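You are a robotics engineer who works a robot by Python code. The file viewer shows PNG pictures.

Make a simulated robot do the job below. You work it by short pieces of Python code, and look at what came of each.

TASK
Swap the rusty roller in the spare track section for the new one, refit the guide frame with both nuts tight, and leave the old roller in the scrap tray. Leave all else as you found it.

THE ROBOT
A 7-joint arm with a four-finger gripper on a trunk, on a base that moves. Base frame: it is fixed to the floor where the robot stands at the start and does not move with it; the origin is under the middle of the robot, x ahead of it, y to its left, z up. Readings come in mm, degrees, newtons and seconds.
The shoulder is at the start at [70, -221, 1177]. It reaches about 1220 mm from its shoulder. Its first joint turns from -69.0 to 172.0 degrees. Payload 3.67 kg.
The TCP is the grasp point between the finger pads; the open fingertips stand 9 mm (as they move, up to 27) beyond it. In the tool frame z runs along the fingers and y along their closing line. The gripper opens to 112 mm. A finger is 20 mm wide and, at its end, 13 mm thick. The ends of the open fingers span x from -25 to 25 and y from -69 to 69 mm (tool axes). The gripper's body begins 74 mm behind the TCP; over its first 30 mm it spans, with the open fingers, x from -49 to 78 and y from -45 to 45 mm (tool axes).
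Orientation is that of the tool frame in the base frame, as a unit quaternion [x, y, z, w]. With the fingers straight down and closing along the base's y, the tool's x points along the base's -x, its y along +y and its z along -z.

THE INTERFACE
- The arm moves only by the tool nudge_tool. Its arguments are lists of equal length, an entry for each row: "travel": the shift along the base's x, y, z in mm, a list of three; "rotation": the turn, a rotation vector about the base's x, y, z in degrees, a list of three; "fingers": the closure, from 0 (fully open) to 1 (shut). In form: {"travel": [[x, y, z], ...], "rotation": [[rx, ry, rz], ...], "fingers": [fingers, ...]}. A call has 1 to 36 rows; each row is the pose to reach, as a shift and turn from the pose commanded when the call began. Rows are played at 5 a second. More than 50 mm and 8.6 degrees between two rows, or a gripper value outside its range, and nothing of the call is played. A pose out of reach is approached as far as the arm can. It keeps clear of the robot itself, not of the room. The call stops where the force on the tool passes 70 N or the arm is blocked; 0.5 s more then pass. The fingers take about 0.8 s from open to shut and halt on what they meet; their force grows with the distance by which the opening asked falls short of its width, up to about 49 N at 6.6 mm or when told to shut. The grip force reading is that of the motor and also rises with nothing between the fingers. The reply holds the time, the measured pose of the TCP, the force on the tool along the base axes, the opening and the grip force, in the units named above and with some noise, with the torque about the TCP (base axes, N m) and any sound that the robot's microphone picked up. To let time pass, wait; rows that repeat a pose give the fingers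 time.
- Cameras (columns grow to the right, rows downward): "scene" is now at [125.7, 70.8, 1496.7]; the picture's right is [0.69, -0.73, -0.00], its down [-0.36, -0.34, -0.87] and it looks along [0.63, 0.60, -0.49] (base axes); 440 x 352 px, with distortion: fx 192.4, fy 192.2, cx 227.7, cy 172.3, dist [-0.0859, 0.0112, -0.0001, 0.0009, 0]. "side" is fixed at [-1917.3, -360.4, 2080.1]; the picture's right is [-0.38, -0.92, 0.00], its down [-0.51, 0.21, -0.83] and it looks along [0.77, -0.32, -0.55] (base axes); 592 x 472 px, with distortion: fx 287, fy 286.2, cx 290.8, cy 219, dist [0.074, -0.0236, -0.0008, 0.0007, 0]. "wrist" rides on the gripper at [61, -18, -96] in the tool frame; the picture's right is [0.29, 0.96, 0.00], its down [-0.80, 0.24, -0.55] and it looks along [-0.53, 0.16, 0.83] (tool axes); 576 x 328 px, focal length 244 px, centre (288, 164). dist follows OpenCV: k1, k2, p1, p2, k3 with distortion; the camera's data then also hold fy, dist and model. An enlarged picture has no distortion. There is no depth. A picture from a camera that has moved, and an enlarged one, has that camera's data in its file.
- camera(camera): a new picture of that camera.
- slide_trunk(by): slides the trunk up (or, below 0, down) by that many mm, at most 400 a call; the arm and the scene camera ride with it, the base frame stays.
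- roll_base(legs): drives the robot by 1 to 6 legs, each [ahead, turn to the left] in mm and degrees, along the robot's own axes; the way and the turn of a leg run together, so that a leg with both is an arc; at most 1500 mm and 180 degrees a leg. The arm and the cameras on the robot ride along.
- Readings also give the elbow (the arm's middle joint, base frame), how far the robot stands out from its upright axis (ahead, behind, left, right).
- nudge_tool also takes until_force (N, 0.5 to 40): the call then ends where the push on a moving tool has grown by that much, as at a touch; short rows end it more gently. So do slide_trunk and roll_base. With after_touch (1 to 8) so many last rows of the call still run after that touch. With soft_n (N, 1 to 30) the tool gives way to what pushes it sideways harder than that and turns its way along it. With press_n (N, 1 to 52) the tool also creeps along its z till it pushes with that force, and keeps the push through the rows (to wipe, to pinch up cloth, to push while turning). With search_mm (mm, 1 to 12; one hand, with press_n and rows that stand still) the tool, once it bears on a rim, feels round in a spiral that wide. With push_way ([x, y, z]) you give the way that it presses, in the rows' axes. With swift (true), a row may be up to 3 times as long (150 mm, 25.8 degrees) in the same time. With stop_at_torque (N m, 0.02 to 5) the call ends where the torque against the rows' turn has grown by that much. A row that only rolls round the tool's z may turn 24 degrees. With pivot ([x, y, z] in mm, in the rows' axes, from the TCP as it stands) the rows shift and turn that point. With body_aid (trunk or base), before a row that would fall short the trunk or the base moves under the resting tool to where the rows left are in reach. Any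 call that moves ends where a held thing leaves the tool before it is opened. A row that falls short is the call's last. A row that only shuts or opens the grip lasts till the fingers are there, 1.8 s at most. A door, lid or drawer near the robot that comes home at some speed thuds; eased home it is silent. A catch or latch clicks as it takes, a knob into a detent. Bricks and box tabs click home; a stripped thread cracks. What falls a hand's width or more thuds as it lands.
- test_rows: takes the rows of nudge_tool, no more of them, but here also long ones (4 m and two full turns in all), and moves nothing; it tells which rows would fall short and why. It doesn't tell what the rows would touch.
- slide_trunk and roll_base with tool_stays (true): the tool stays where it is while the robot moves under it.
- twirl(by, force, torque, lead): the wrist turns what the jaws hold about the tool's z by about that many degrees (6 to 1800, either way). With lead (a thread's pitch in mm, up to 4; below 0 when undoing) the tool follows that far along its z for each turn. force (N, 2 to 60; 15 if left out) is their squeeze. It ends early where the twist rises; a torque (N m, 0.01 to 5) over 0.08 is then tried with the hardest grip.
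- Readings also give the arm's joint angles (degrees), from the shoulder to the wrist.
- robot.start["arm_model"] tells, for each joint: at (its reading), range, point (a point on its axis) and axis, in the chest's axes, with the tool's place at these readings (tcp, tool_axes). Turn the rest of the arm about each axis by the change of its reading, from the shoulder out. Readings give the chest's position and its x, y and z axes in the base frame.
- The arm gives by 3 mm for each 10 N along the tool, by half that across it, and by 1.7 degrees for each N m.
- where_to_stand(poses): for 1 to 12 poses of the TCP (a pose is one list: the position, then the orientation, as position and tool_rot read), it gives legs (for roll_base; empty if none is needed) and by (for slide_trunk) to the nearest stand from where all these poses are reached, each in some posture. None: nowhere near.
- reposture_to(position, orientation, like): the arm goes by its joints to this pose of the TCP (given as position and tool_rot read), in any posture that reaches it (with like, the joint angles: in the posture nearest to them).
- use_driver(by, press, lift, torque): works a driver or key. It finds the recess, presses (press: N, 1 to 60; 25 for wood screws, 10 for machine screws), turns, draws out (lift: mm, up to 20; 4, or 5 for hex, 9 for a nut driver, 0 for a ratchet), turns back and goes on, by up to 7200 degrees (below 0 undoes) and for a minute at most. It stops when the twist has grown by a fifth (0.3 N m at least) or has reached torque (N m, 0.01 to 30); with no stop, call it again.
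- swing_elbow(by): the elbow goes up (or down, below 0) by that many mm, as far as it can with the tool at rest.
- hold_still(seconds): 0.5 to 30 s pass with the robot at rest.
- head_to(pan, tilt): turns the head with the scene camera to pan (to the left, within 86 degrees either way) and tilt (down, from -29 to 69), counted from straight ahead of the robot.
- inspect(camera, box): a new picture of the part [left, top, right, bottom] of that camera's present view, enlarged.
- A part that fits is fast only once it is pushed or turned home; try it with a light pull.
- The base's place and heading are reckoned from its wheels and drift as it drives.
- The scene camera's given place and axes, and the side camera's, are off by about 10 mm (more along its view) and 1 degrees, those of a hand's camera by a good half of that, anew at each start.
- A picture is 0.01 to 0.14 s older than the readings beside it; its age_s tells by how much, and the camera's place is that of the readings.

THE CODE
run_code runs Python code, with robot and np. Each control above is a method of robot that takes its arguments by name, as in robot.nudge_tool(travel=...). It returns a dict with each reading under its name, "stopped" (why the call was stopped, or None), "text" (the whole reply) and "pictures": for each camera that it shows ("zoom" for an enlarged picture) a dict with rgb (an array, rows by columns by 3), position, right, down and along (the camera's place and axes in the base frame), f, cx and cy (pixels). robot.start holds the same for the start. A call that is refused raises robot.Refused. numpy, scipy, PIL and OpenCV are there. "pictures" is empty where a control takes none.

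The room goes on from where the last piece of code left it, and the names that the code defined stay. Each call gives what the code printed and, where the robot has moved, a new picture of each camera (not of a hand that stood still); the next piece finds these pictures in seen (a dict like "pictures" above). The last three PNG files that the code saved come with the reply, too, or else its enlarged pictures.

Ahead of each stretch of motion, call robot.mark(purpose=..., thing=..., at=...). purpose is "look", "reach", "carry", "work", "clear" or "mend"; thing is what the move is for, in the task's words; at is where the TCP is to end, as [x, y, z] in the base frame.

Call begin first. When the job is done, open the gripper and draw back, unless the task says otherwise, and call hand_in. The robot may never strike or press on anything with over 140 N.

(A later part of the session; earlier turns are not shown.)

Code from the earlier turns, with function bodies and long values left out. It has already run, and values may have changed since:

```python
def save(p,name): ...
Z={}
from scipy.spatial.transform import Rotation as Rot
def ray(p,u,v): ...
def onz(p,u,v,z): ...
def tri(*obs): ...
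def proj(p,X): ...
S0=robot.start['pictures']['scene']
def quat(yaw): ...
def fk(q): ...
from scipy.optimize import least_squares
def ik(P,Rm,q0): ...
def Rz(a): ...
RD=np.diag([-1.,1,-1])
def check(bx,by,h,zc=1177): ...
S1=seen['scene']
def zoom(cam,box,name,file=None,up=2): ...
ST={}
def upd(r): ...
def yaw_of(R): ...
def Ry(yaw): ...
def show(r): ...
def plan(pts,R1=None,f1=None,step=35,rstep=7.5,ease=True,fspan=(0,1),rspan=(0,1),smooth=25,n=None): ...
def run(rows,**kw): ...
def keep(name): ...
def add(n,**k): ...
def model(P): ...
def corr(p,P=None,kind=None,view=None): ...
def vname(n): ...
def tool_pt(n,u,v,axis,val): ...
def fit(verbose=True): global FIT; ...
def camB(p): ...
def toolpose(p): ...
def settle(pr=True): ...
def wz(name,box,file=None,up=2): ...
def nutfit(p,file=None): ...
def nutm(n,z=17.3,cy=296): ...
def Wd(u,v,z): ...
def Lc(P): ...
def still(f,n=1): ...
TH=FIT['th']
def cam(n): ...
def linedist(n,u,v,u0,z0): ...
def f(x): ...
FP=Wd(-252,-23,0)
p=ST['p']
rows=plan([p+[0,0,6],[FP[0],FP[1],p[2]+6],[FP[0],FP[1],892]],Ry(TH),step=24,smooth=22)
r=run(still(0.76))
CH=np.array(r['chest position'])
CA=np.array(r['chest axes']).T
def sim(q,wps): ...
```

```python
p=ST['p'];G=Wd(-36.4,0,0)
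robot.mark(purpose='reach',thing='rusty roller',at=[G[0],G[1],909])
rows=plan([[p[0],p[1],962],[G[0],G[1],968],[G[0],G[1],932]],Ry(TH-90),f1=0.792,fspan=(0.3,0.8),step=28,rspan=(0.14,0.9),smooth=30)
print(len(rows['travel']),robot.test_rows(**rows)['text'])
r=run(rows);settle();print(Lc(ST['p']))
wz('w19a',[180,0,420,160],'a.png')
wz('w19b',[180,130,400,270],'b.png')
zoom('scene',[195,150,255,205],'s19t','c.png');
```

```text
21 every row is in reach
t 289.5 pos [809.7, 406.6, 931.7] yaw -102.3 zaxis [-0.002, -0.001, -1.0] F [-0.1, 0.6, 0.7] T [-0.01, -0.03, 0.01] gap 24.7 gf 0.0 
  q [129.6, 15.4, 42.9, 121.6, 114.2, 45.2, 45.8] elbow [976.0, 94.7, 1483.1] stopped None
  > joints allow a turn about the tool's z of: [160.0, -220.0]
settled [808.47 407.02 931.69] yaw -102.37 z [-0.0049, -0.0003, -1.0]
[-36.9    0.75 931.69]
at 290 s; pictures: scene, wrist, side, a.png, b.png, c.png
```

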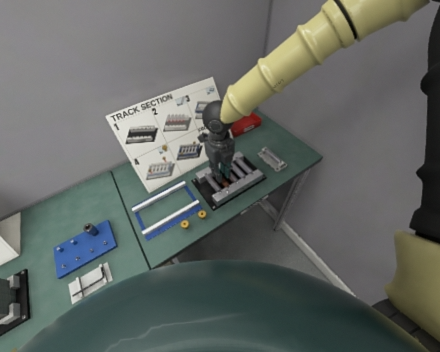

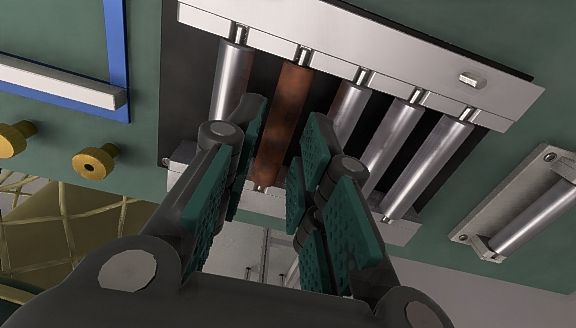

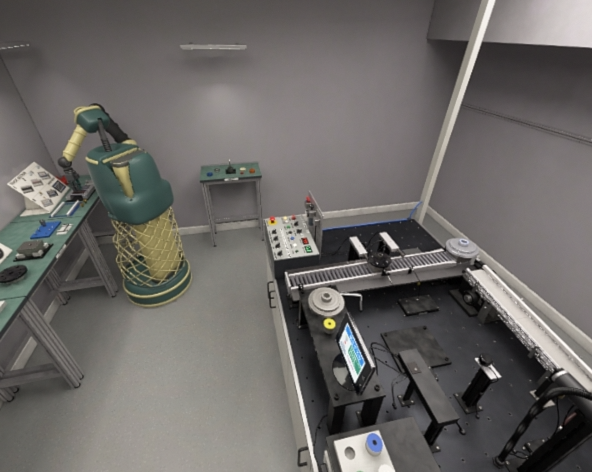

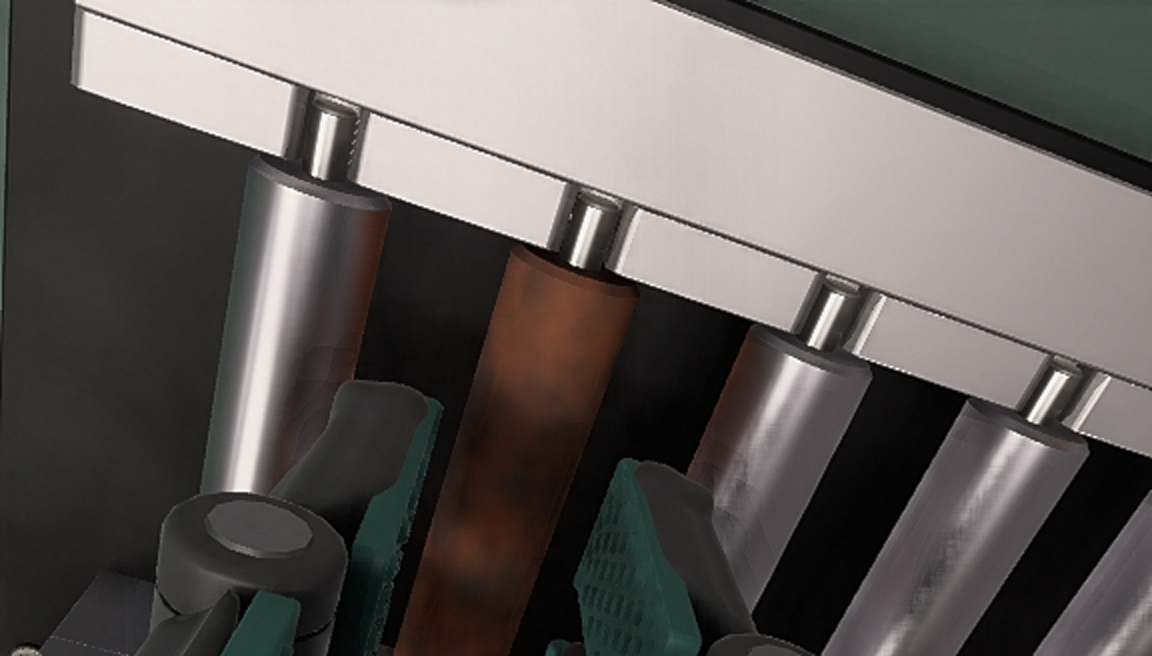

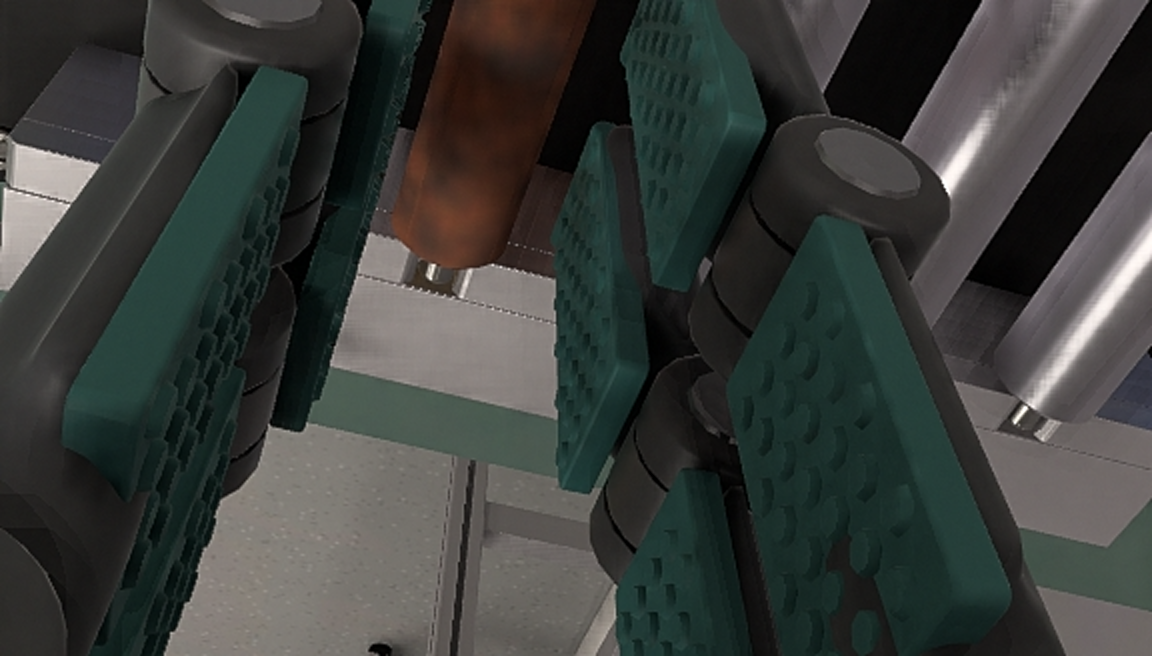

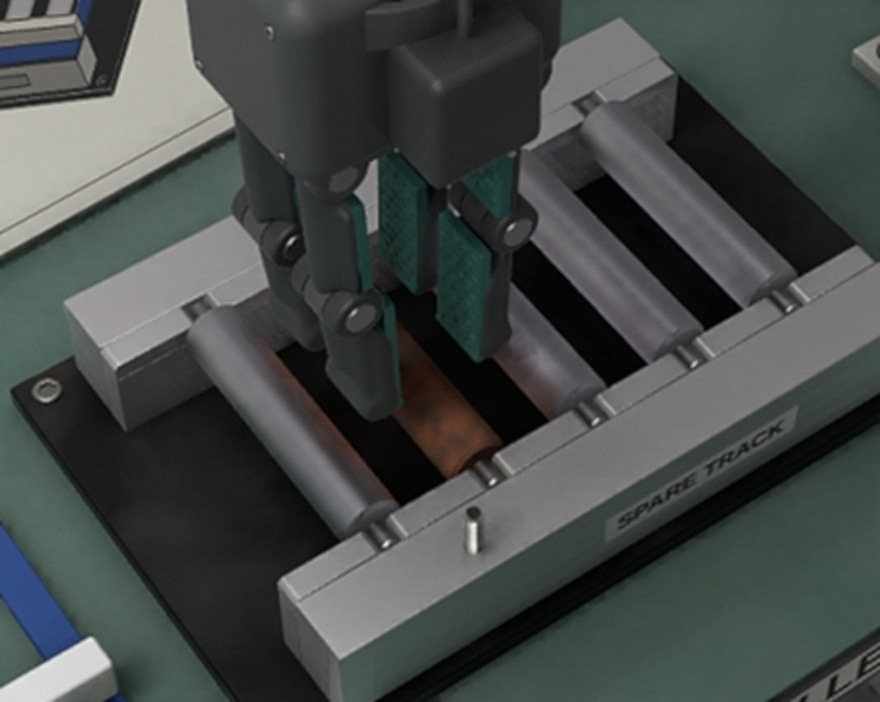

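```python
def toolray(n,u,v):
    p=corr(Z[n],kind='w');o,d=ray(p,u,v);Ri=Z[n]['tR'].inv();return Ri.apply(o-Z[n]['tp']),Ri.apply(d)
def cyl_d(n,u,v,y0,z0,ay=0,az=0):
    o,d=toolray(n,u,v);a=np.array([1,ay,az]);nn=np.cross(d,a);nn/=np.linalg.norm(nn);return abs(nn@(np.array([0,y0,z0])-o))
E19={-1:[('w19a',246,175),('w19a',203,480),('w19a',389,215),('w19a',357,370)],
     0:[('w19a',509,258),('w19a',398,650),('w19a',639,300),('w19a',517,650),('w19b',447,5),('w19b',393,215),('w19b',593,5),('w19b',508,235)],
     1:[('w19a',747,335),('w19a',688,470),('w19a',872,380),('w19a',755,610)],
     2:[('w19a',964,408),('w19a',826,650),('w19a',1087,455),('w19a',963,650)]}
s=least_squares(lambda x:[cyl_d(n,u,v,x[0]+i*35.8,x[1],x[3])-x[2] for i in E19 for n,u,v in E19[i]],[0,45,9,0]);print(s.x,np.degrees(s.x[3]),np.round(s.fun,1))
R19=s.x
zt=s.x[1]-3
print('pin ends',[tool_pt('w19a',*q,2,zt) for q in [(339,108),(599,204),(842,290),(1066,368)]])
print('slot back wall',[tool_pt('w19a',*q,2,zt-0.5) for q in [(295,85),(370,112),(568,183),(638,208)]])
print('near slot back wall',[tool_pt('w19b',*q,2,zt-0.5) for q in [(403,285),(463,298)]])
print('block inner edges',tool_pt('w19a',545,247,2,zt-.5),tool_pt('w19a',618,273,2,zt-.5),tool_pt('w19b',390,236,2,zt-.5),tool_pt('w19b',530,272,2,zt-.5))
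print('body ends',tool_pt('w19a',572,281,2,s.x[1]-s.x[2]),tool_pt('w19b',447,267,2,s.x[1]-s.x[2]))
```

```text
[ 0.59 44.71  9.47  0.  ] 0.12863509460573647 [-0.1 -0.3 -0.1  0.3 -0.1 -0.4 -0.1  0.8  0.9 -0.  -0.4 -0.7 -0.   0.1
 -0.   0.  -0.1 -0.1 -0.2  0.3]
pin ends [array([ 51.94, -34.19,  41.71]), array([51.36,  0.42, 41.71]), array([51.21, 35.65, 41.71]), array([51.21, 70.9 , 41.71])]
slot back wall [array([ 52.8 , -39.78,  41.21]), array([ 52.73, -30.35,  41.21]), array([52.55, -4.27, 41.21]), array([52.5 ,  5.38, 41.21])]
near slot back wall [array([-52.21,  -4.49,  41.21]), array([-51.92,   5.4 ,  41.21])]
block inner edges [44.33 -4.71 41.21] [44.17  5.69 41.21] [-43.16  -8.65  41.21] [-43.44  14.23  41.21]
body ends [42.48 -0.49 35.24] [-41.63   0.7   35.24]
at 290 s; pictures: none, as the robot has not moved
```

```python
d=ST['R'].apply([0.3,0.5,0])+[0,0,-23]
rows=plan([ST['p']+d],Ry(TH-90),n=10);rows['fingers']=[0.808]*10
r=run(rows,until_force=5);settle();print(Lc(ST['p']))
wz('w20a',[180,0,420,160],'a.png');wz('w20b',[180,130,400,270])
zoom('scene',[195,150,255,205],'s20t','c.png');
```

```text
t 291.9 pos [812.0, 406.4, 908.6] yaw -102.9 zaxis [0.001, -0.007, -1.0] F [0.2, 0.2, 0.0] T [0.02, 0.01, -0.02] gap 21.8 gf 0.1 
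  q [127.9, 14.1, 41.5, 121.1, 112.3, 43.6, 47.6] elbow [975.6, 111.3, 1469.5] stopped None
  > joints allow a turn about the tool's z of: [160.0, -220.0]
settled [810.37 406.98 907.28] yaw -102.84 z [-0.0006, -0.0075, -1.0]
[-35.04   1.12 907.28]
at 292 s; pictures: scene, wrist, side, a.png, c.png
```

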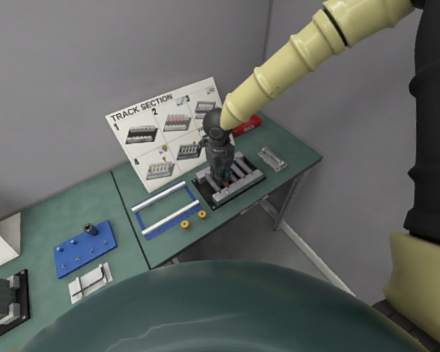

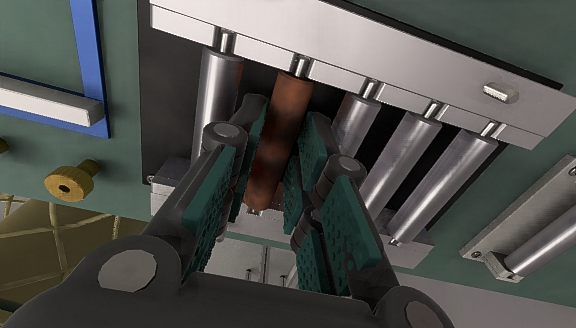

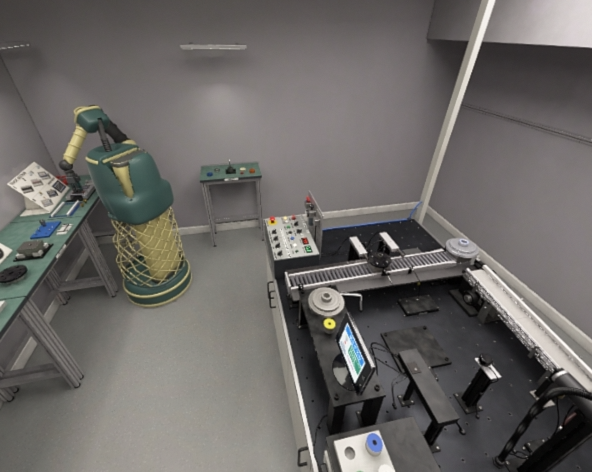

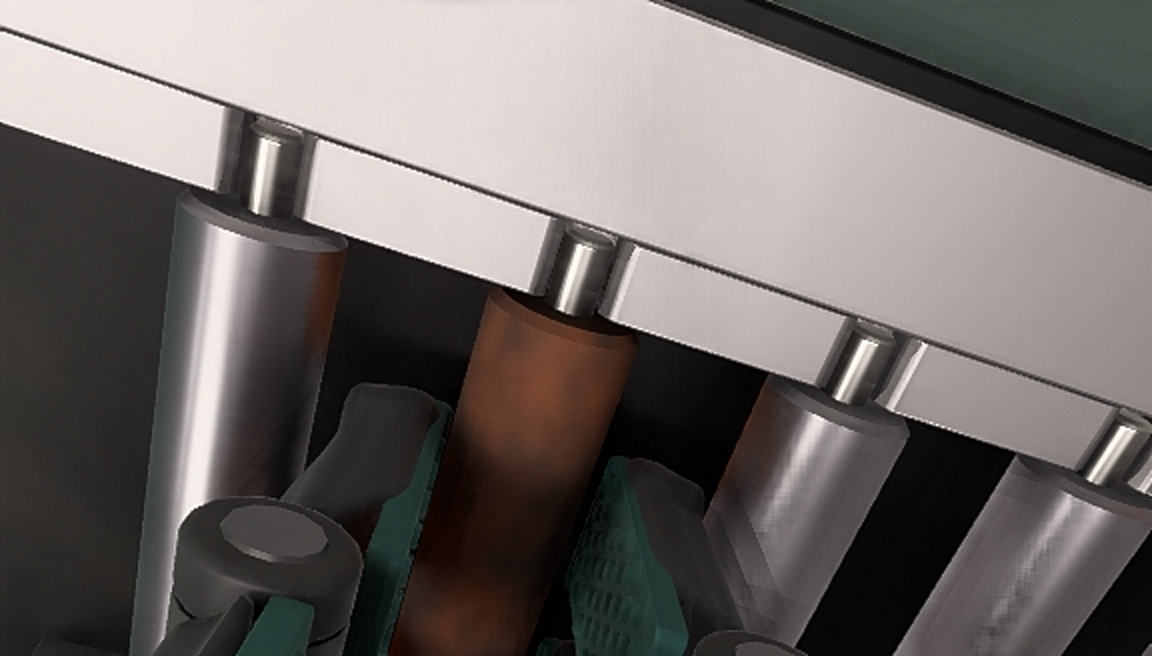

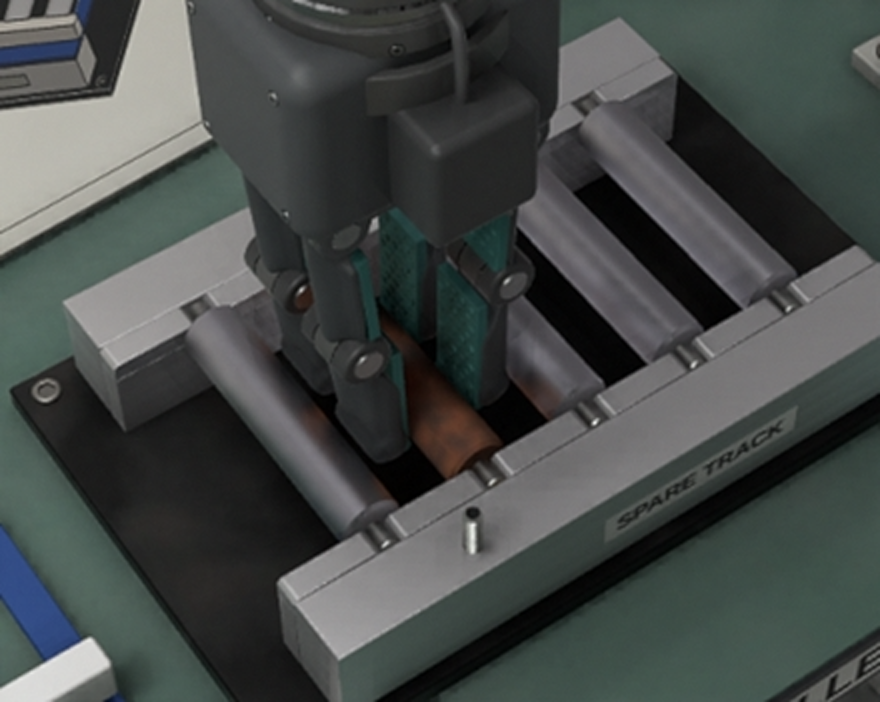

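```python
r=run(still(1.0));settle()
RU_grip=(ST['p'].copy(),ST['R'])
wz('w21a',[180,0,420,160],'a.png');wz('w21b',[180,130,400,270])
robot.mark(purpose='carry',thing='rusty roller',at=(ST['p']+[0,0,26]).tolist())
r=run(plan([ST['p']+[0,0,26]],step=8),until_force=12);settle()
wz('w22a',[180,0,420,160],'b.png');wz('w22b',[180,130,400,270],'c.png');W22=settle(False)
```

```text
t 292.5 pos [810.5, 406.9, 909.3] yaw -102.8 zaxis [0.001, -0.002, -1.0] F [-2.9, 0.1, -0.4] T [0.04, 0.07, -0.04] gap 18.9 gf 49.1 
  q [128.1, 14.0, 41.5, 121.3, 112.0, 43.3, 47.8] elbow [975.4, 113.6, 1470.8] stopped None
  > mean force: [-1.44, 0.51, 0.07]
  > joints allow a turn about the tool's z of: [160.0, -220.0]
settled [809.67 407.36 908.21] yaw -102.74 z [0.0014, -0.0016, -1.0]
t 294.1 pos [810.8, 406.9, 933.8] yaw -102.8 zaxis [0.002, -0.003, -1.0] F [-0.3, 0.3, -1.0] T [0.0, 0.01, 0.03] gap 18.9 gf 48.5 
  q [129.8, 15.3, 43.0, 121.5, 114.2, 45.6, 46.4] elbow [974.6, 94.2, 1482.8] stopped None
  > joints allow a turn about the tool's z of: [160.0, -220.0]
settled [808.64 406.22 932.7 ] yaw -102.84 z [0.0023, -0.003, -1.0]
at 294 s; pictures: scene, wrist, side, a.png, b.png, c.png
```

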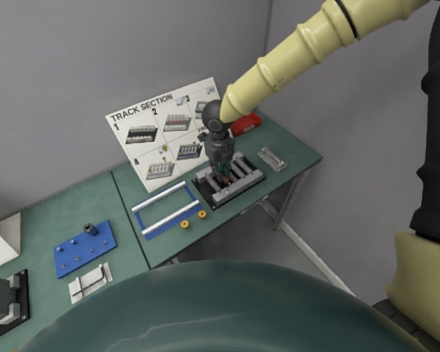

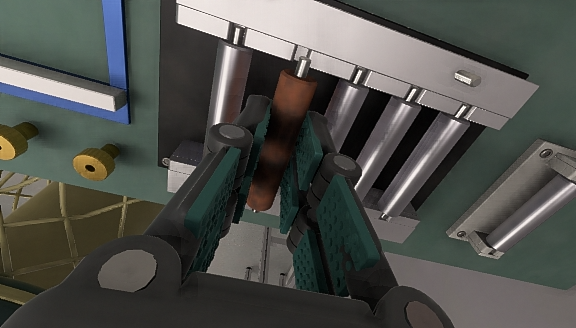

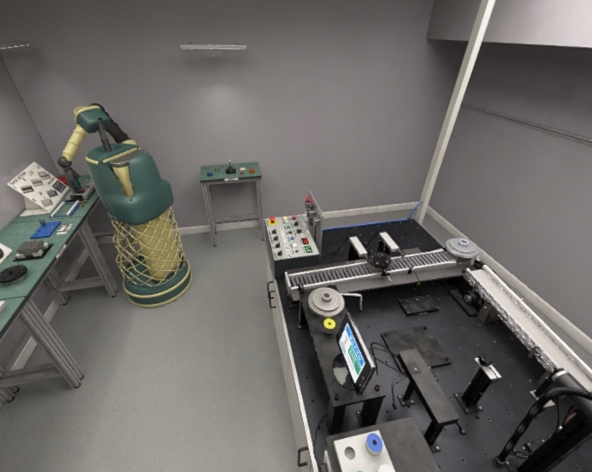

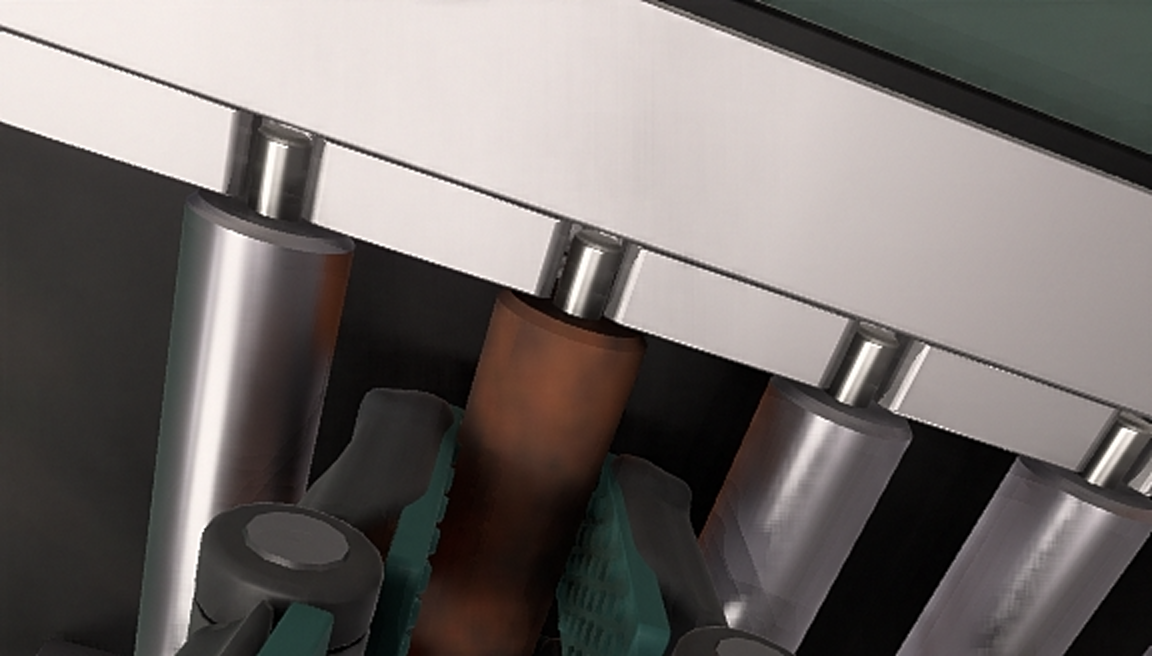

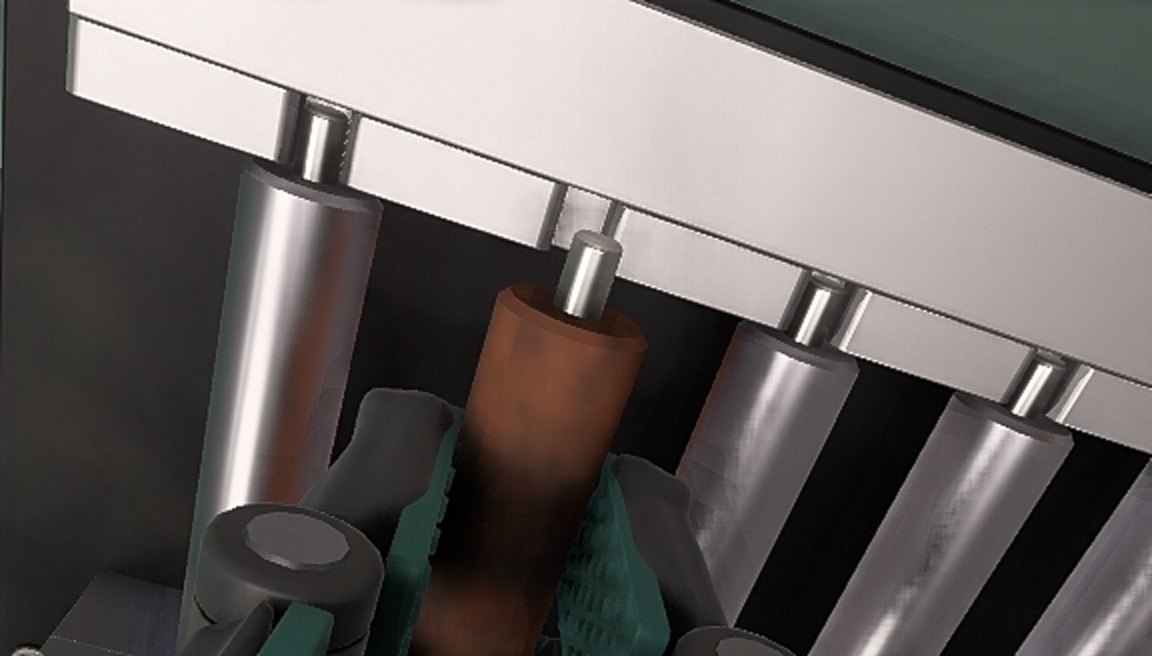

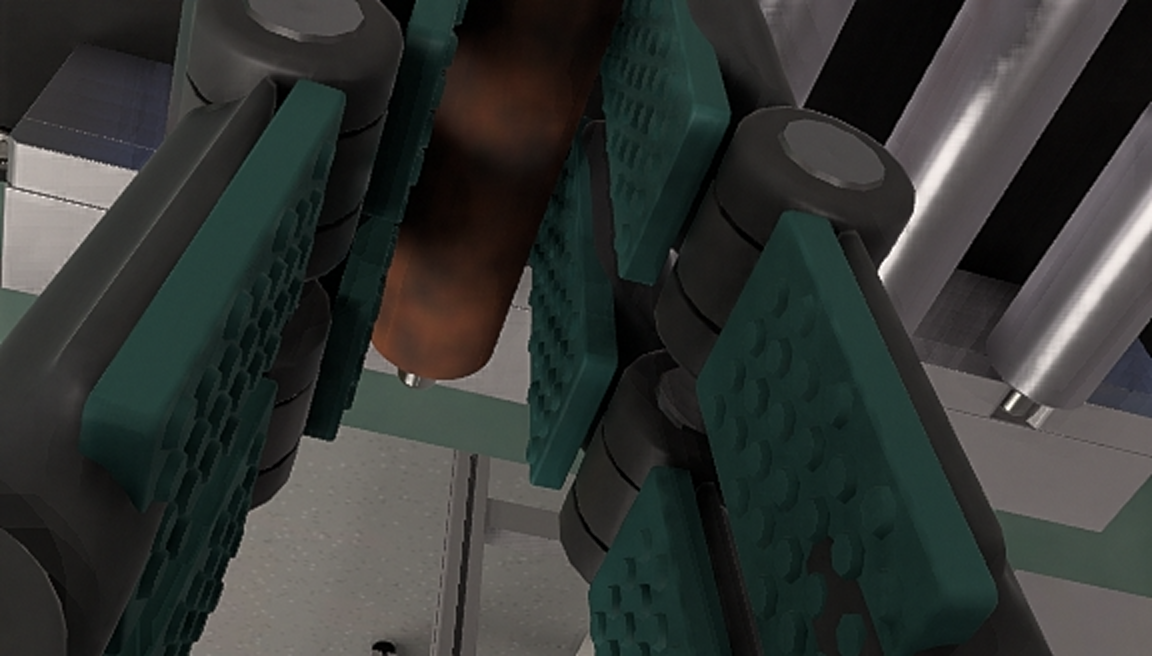

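```python
cs=corr(S1,kind='s');c0=corr(S0,kind='s')
for a,b in [((213,77),(260,137)),((105,116),(193,156)),((235,145),(275,190)),((149,193),(215,216))]:
    X,e=tri((cs,*a),(c0,*b));print(Lc(X),e)
sn=corr(Z['s1n'],kind='s')
print('tray floor',[Lc(onz(sn,*q,849)) for q in [(190,352),(424,240),(280,137)]])
p=ST['p'];TP=Wd(250,243,0)
rows=plan([p+[0,0,32],Wd(215,95,972),Wd(250,243,968),Wd(250,243,925)],Ry(-168),step=32,rspan=(0.12,0.8),smooth=45)
print(len(rows['travel']),robot.test_rows(**rows)['text'])
```

```text
[ 186.84  393.71 1065.31] [3.5, 3.5]
[-294.52  349.22 1073.23] [1.0, 1.0]
[199.28 223.15 757.54] [3.7, 3.7]
[-284.25  156.43  816.26] [4.2, 4.2]
tray floor [array([174.28, 193.79, 849.  ]), array([337.33, 195.02, 849.  ]), array([333.99, 319.31, 849.  ])]
20 every row is in reach
at 294 s; pictures: scene, wrist, side
```

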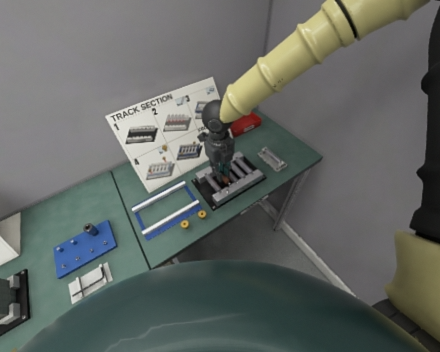

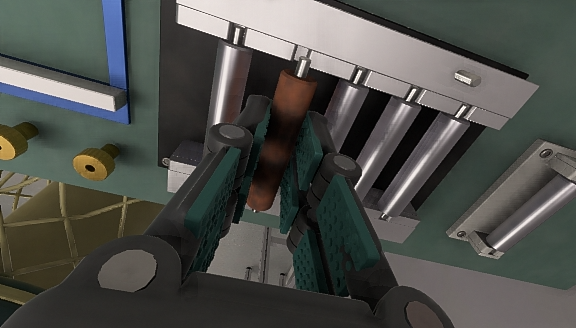

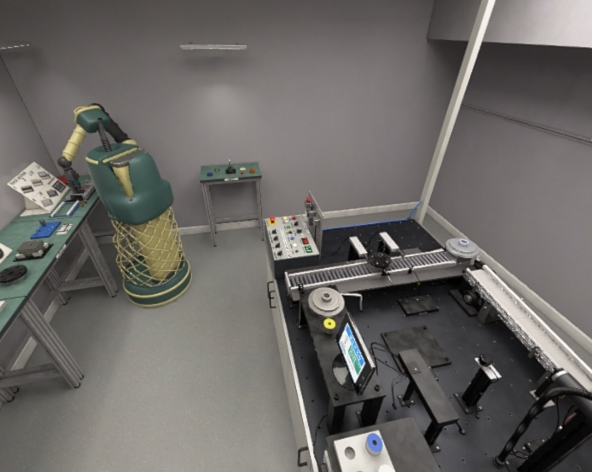

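```python
TP=Wd(256,243,0)
rows=plan([p+[0,0,32],Wd(225,90,972),Wd(256,243,968),Wd(256,243,925)],Ry(-170),step=32,rspan=(0.12,0.8),smooth=45)
robot.mark(purpose='carry',thing='rusty roller',at=[TP[0],TP[1],881])
r=run(rows);settle();print(Lc(ST['p']),Lc(r['elbow']))
zoom('scene',[205,60,305,160],'s23t','c.png');
```

```text
t 298.7 pos [1148.1, 580.3, 926.3] yaw -169.8 zaxis [0.002, -0.002, -1.0] F [0.2, -0.6, 0.2] T [-0.02, -0.01, -0.03] gap 18.9 gf 48.8 
  q [113.3, 12.1, 36.7, 66.6, 135.5, 61.5, 64.9] elbow [1012.9, 167.4, 1352.7] stopped None
  > joints allow a turn about the tool's z of: [120.0, -240.0]
settled [1147.15  579.61  925.83] yaw -169.72 z [-0.0003, -0.0003, -1.0]
[256.18 242.81 925.83] [ 214.71 -188.73 1352.7 ]
at 299 s; pictures: scene, wrist, side, c.png
```

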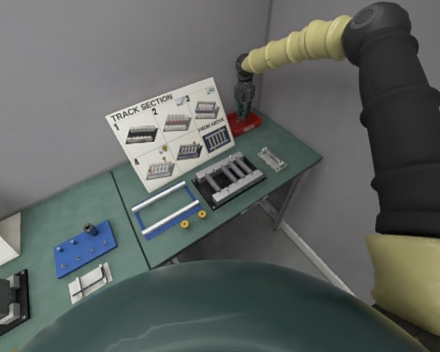

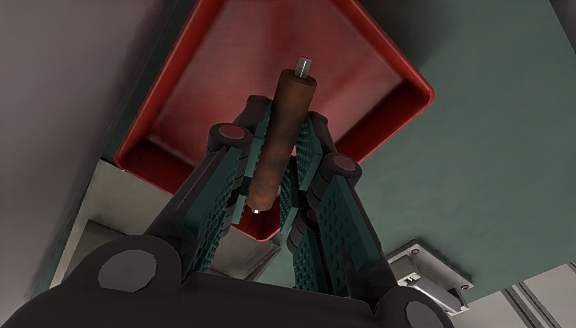

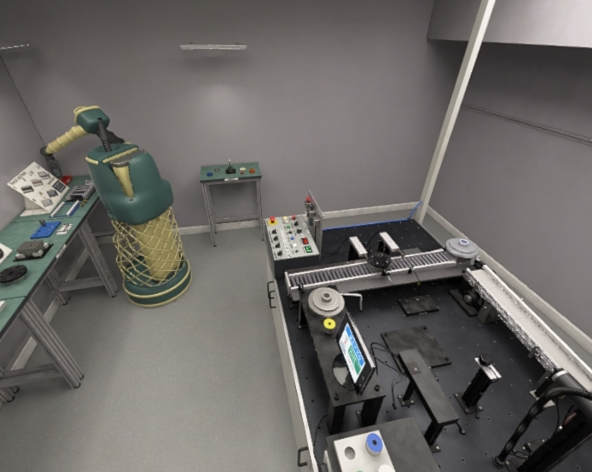

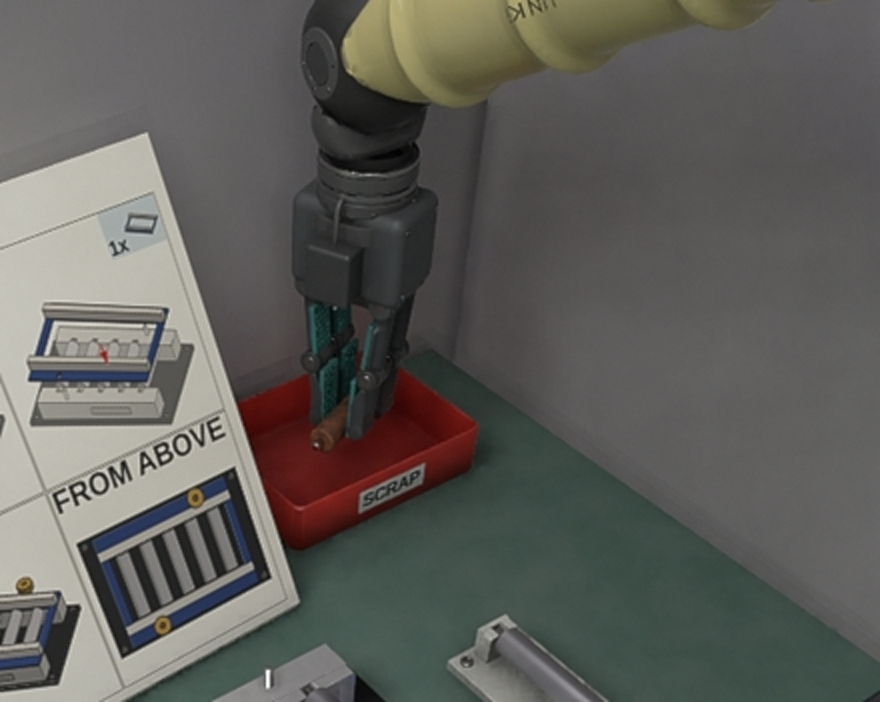

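```python
c=corr(seen['wrist'],kind='w')
print('rim',[Lc(onz(c,*q,888)) for q in [(433,97),(117,163),(263,240)]],'floor',[Lc(onz(c,*q,851)) for q in [(405,82),(143,138)]])
r=run(plan([ST['p']+[0,0,-34]],step=14))
r=run(plan([ST['p']+[0,0,-16]],n=10,ease=False),until_force=3);settle()
```

```text
rim [array([333.09, 189.98, 888.  ]), array([168.42, 313.04, 888.  ]), array([169.82, 189.29, 888.  ])] floor [array([331.3 , 189.94, 851.  ]), array([167.89, 313.55, 851.  ])]
t 299.9 pos [1148.9, 581.3, 891.6] yaw -169.8 zaxis [0.002, -0.002, -1.0] F [-0.4, 0.3, -0.5] T [-0.02, 0.0, -0.01] gap 18.9 gf 49.3 
  q [111.3, 11.3, 35.5, 66.0, 135.7, 59.3, 64.7] elbow [1012.8, 174.9, 1336.8] stopped None
  > joints allow a turn about the tool's z of: [120.0, -240.0]
t 301.8 pos [1149.8, 580.7, 884.8] yaw -169.8 zaxis [0.0, -0.002, -1.0] F [1.2, -0.4, 1.5] T [0.0, 0.06, -0.04] gap 18.9 gf 49.0 
  q [110.6, 11.3, 35.6, 65.7, 135.5, 59.1, 64.6] elbow [1017.6, 178.6, 1332.9] stopped stopped in row 7: the force on the tool changed by as much as was asked; the commanded pose now lies on the row's line, as far along as the tool got
  > joints allow a turn about the tool's z of: [120.0, -240.0]
  > stopped in row 7: the force on the tool changed by as much as was asked; the commanded pose now lies on the row's line, as far along as the tool got
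settled [1149.19  579.57  884.75] yaw -169.82 z [-0.0004, -0.0008, -1.0]
at 302 s; pictures: scene, wrist, side
```

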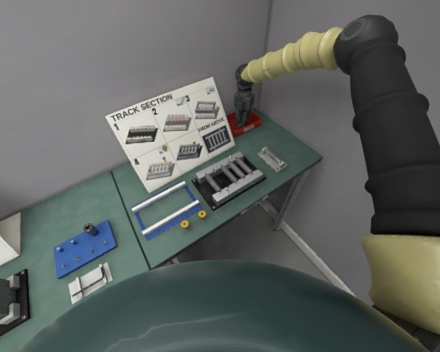

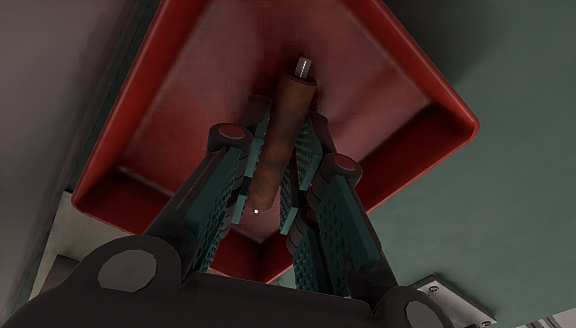

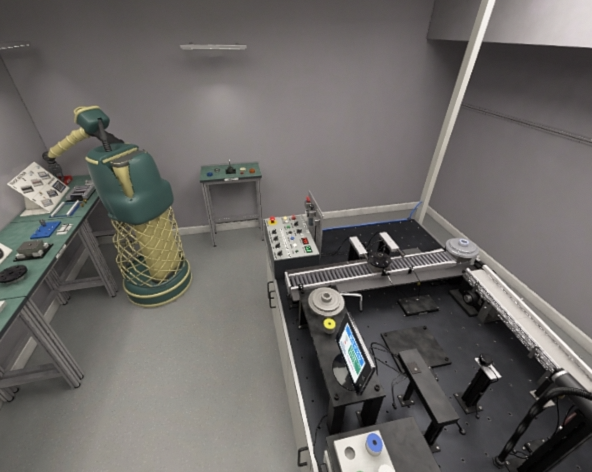

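```python
EN=[('w2b',255,490),('w2b',497,536),('w2b',243,545),('w2b',490,589),('w8c',380,412),('w8c',728,332),('w8c',410,497),('w8c',752,417),('w1n',137,203),('w1n',313,415),('w1n',52,222),('w1n',225,410),('s1n',490,463),('s1n',610,566),('s1n',460,492),('s1n',582,592)]
def ld(n,u,v,u0,z0,a):
    o,d=ray(cam(n),u,v);o=Lc(o);d=Rz(-TH)@d
    nn=np.cross(d,[-np.sin(a),np.cos(a),0]);nn/=np.linalg.norm(nn);return abs(nn@(np.array([u0,-21,z0])-o))
s=least_squares(lambda x:[ld(n,u,v,*x)-9.5 for n,u,v in EN],[210,880,0],loss='soft_l1',f_scale=.5);print(s.x,np.degrees(s.x[2]),np.round(s.fun,1))
print(Lc([FIT['hx'],FIT['hy'],FIT['hz']]),FIT['hth']-TH)
NEW=s.x
```

```text
[212.02 872.56  -0.  ] -0.19565971553394415 [-0.9 -0.4 -0.1 -1.   0.3 -0.7  0.5  0.2 -0.4  0.1 -1.3 -3.4 -0.  -1.1
  0.  -1.4]
[209.36 -20.49 858.9 ] -0.23971815610829061
at 302 s; pictures: none, as the robot has not moved
```

```python
robot.mark(purpose='clear',thing='rusty roller',at=(ST['p']+[0,0,60]).tolist())
r=run(still(0.71))
p=ST['p'];G=Wd(210.3,-20.7,0)
robot.mark(purpose='reach',thing='new roller',at=[G[0],G[1],897])
rows=plan([[p[0],p[1],962],[G[0],G[1],962],[G[0],G[1],922]],Ry(TH-90.2),step=30,rspan=(0.3,0.92),smooth=30)
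print(len(rows['travel']),robot.test_rows(**rows)['text'])
r=run(rows);settle();print(Lc(ST['p']),Lc(r['elbow']))
wz('w24a',[180,0,420,160],'a.png')
wz('w24b',[180,130,400,270],'b.png')
zoom('scene',[222,100,302,175],'s24t','c.png');
```

```text
t 302.3 pos [1148.7, 580.4, 885.6] yaw -169.8 zaxis [0.0, -0.002, -1.0] F [-1.1, 1.0, 0.7] T [-0.04, 0.0, 0.0] gap 32.4 gf 0.0 
  q [110.7, 11.3, 35.6, 65.8, 135.5, 59.0, 64.7] elbow [1012.7, 175.8, 1332.8] stopped None
  > mean force: [0.09, -0.02, 0.51]
  > joints allow a turn about the tool's z of: [120.0, -240.0]
19 every row is in reach
t 306.8 pos [1043.5, 332.4, 923.0] yaw -103.1 zaxis [-0.004, 0.002, -1.0] F [-0.2, 0.4, -0.1] T [0.0, -0.02, -0.01] gap 32.8 gf 0.1 
  q [128.0, 35.5, 34.2, 111.7, 112.2, 52.8, 20.4] elbow [1060.3, -61.6, 1423.5] stopped None
  > joints allow a turn about the tool's z of: [190.0, -190.0]
settled [1043.49  330.66  921.27] yaw -103.04 z [-0.0043, -0.0014, -1.0]
[209.09 -22.72 921.27] [ 310.74 -401.96 1423.5 ]
at 307 s; pictures: scene, wrist, side, a.png, b.png, c.png
```

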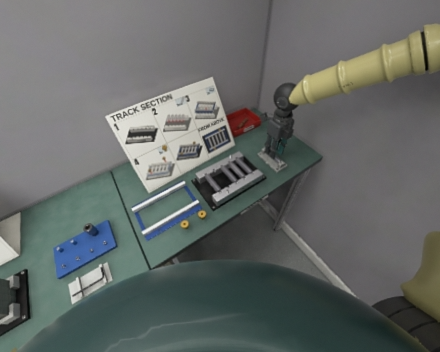

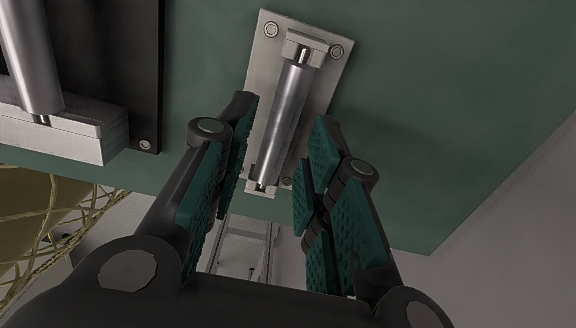

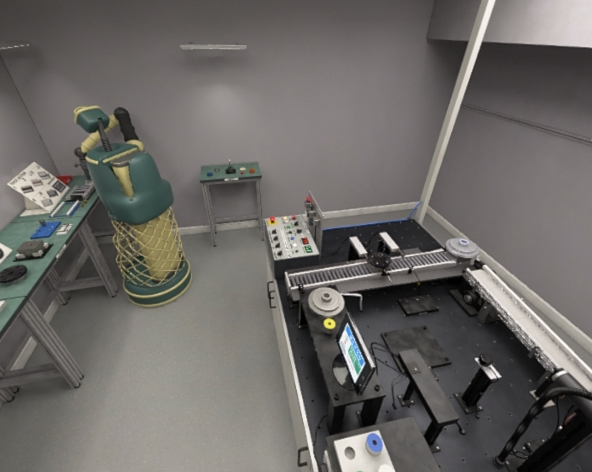

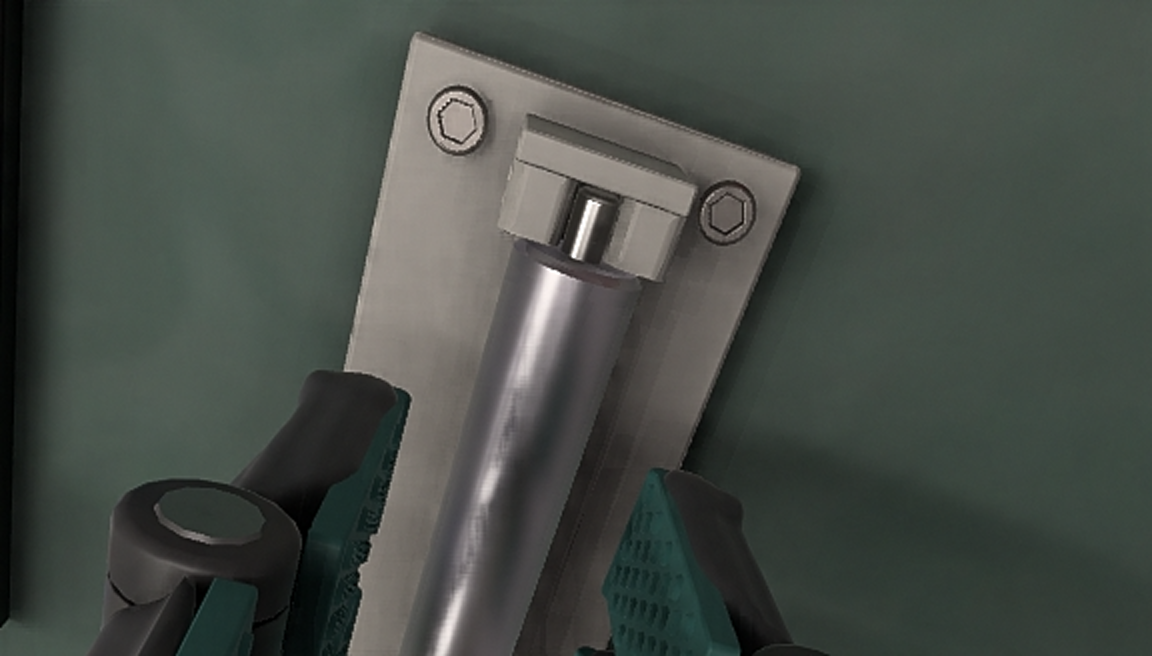

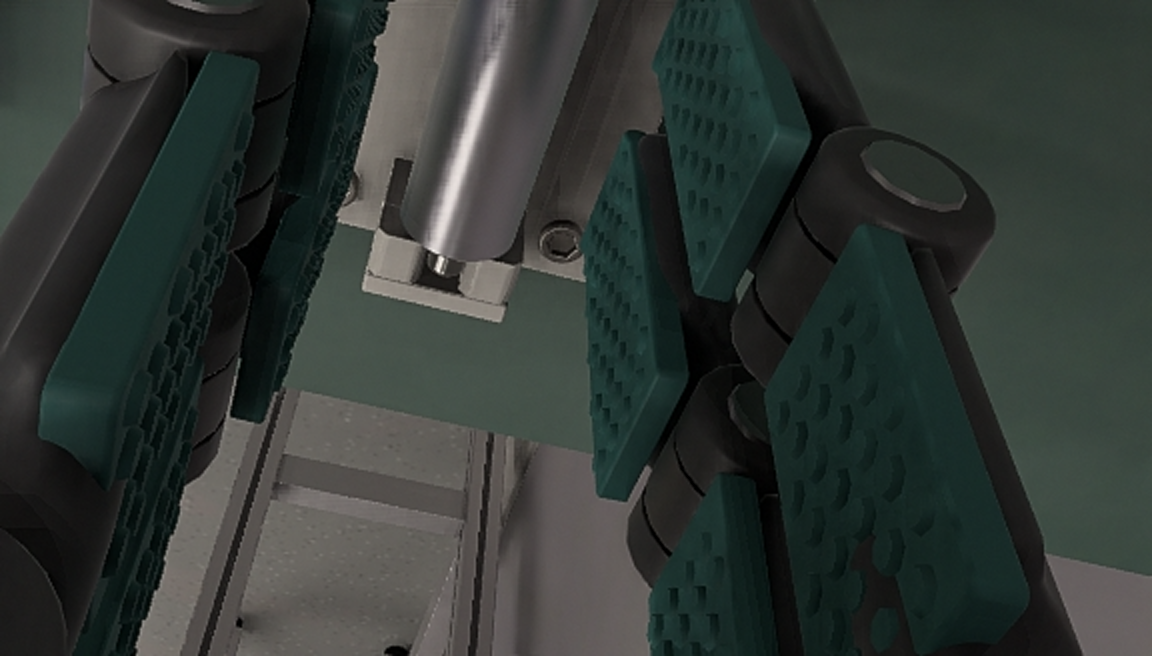

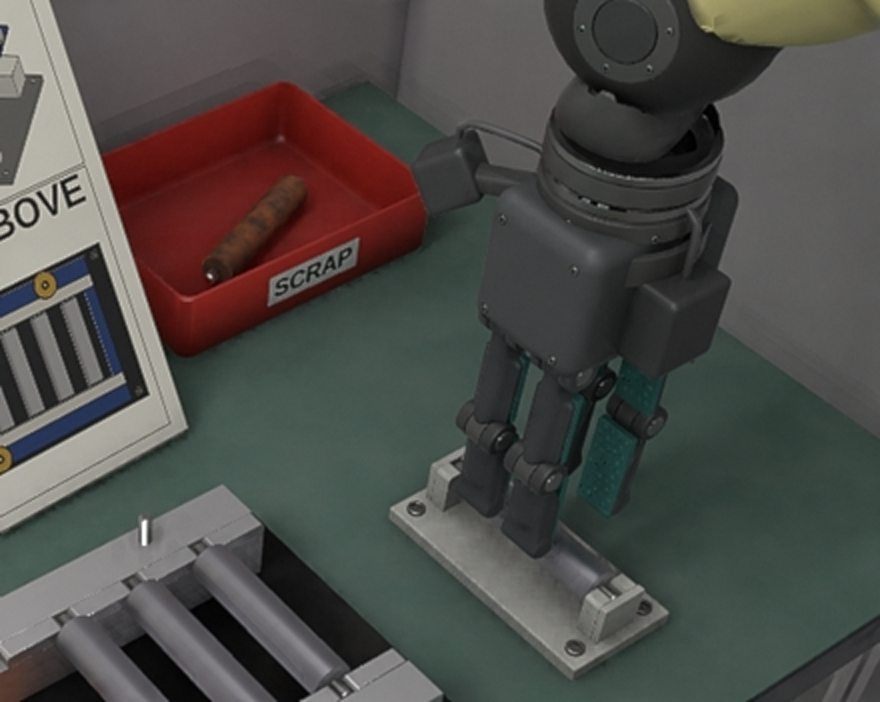

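```python
E24=[('w24a',511,255),('w24a',402,650),('w24a',640,295),('w24a',516,650),('w24b',458,5),('w24b',403,205),('w24b',598,5),('w24b',523,225)]
s=least_squares(lambda x:[cyl_d(n,u,v,x[0],x[1],x[2])-9.5 for n,u,v in E24],[0,45,0]);print(s.x,np.degrees(s.x[2]),np.round(s.fun,1))
s=least_squares(lambda x:[cyl_d(n,u,v,x[0],x[1],x[2])-9.5 for n,u,v in E19[0]],[0,45,0]);print('ref',s.x,np.degrees(s.x[2]),np.round(s.fun,1))
for z in (43,44.7,46.5):
    a=tool_pt('w24a',596,201,2,z-3);b=tool_pt('w24b',441,277,2,z-3);print(z,a,b,a[0]-b[0],tool_pt('w24a',573,277,2,z-9.5),tool_pt('w24b',456,260,2,z-9.5))
a=tool_pt('w19a',599,204,2,41.7);b=tool_pt('w19b',432,283,2,41.7);print('ref',a,b,a[0]-b[0])
```

```text
[ 1.35 46.95 -0.01] -0.6380813191091637 [-0.1 -0.1 -0.   0.   0.1  0.1 -0.1  0.1]
ref [ 0.48 44.53  0.  ] 0.09951808958065633 [-0.2 -0.5  0.   0.9  0.7 -0.1 -0.4 -0.6]
43 [51.79 -0.24 40.  ] [-47.75   0.81  40.  ] 99.53165722184848 [43.32 -0.7  33.5 ] [-38.51   1.46  33.5 ]
44.7 [51.58 -0.07 41.7 ] [-49.15   0.99  41.7 ] 100.73004200634108 [43.   -0.53 35.2 ] [-39.87   1.66  35.2 ]
46.5 [51.36  0.11 43.5 ] [-50.64   1.18  43.5 ] 101.99892001345088 [42.65 -0.35 37.  ] [-41.3    1.87  37.  ]
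ref [51.36  0.42 41.7 ] [-50.8   -0.09  41.7 ] 102.16066504060737
at 307 s; pictures: none, as the robot has not moved
```

```python
d=ST['R'].apply([0.2,0.9,0])+[0,0,-25.5]
rows=plan([ST['p']+d],Rot.from_euler('z',0.6,degrees=True)*ST['R'],f1=0.76,step=8)
r=run(rows,until_force=5);settle()
if r['stopped'] is None:
    r=run(still(1.0));settle()
    wz('w25a',[180,0,420,160],'a.png');wz('w25b',[180,130,400,270],'b.png')
```

```text
t 308.4 pos [1046.1, 333.0, 896.3] yaw -102.7 zaxis [-0.003, 0.0, -1.0] F [0.4, 0.4, 0.4] T [-0.04, 0.0, 0.03] gap 27.3 gf 0.0 
  q [125.8, 35.1, 33.6, 111.3, 110.6, 51.0, 20.6] elbow [1066.3, -51.6, 1409.2] stopped None
  > joints allow a turn about the tool's z of: [190.0, -190.0]
settled [1044.23  332.55  895.56] yaw -102.60 z [-0.0047, 0.0002, -1.0]
t 309.1 pos [1045.8, 330.8, 895.9] yaw -102.7 zaxis [-0.006, 0.001, -1.0] F [-2.1, -0.5, -0.3] T [0.04, 0.05, -0.09] gap 18.9 gf 49.3 
  q [125.9, 35.2, 33.6, 111.3, 110.6, 51.0, 20.7] elbow [1068.4, -49.2, 1408.2] stopped None
  > mean force: [-0.73, 0.27, -0.19]
  > joints allow a turn about the tool's z of: [190.0, -190.0]
settled [1045.01  331.32  896.11] yaw -102.68 z [-0.0061, 0.001, -1.0]
at 309 s; pictures: scene, wrist, side, a.png, b.png
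```

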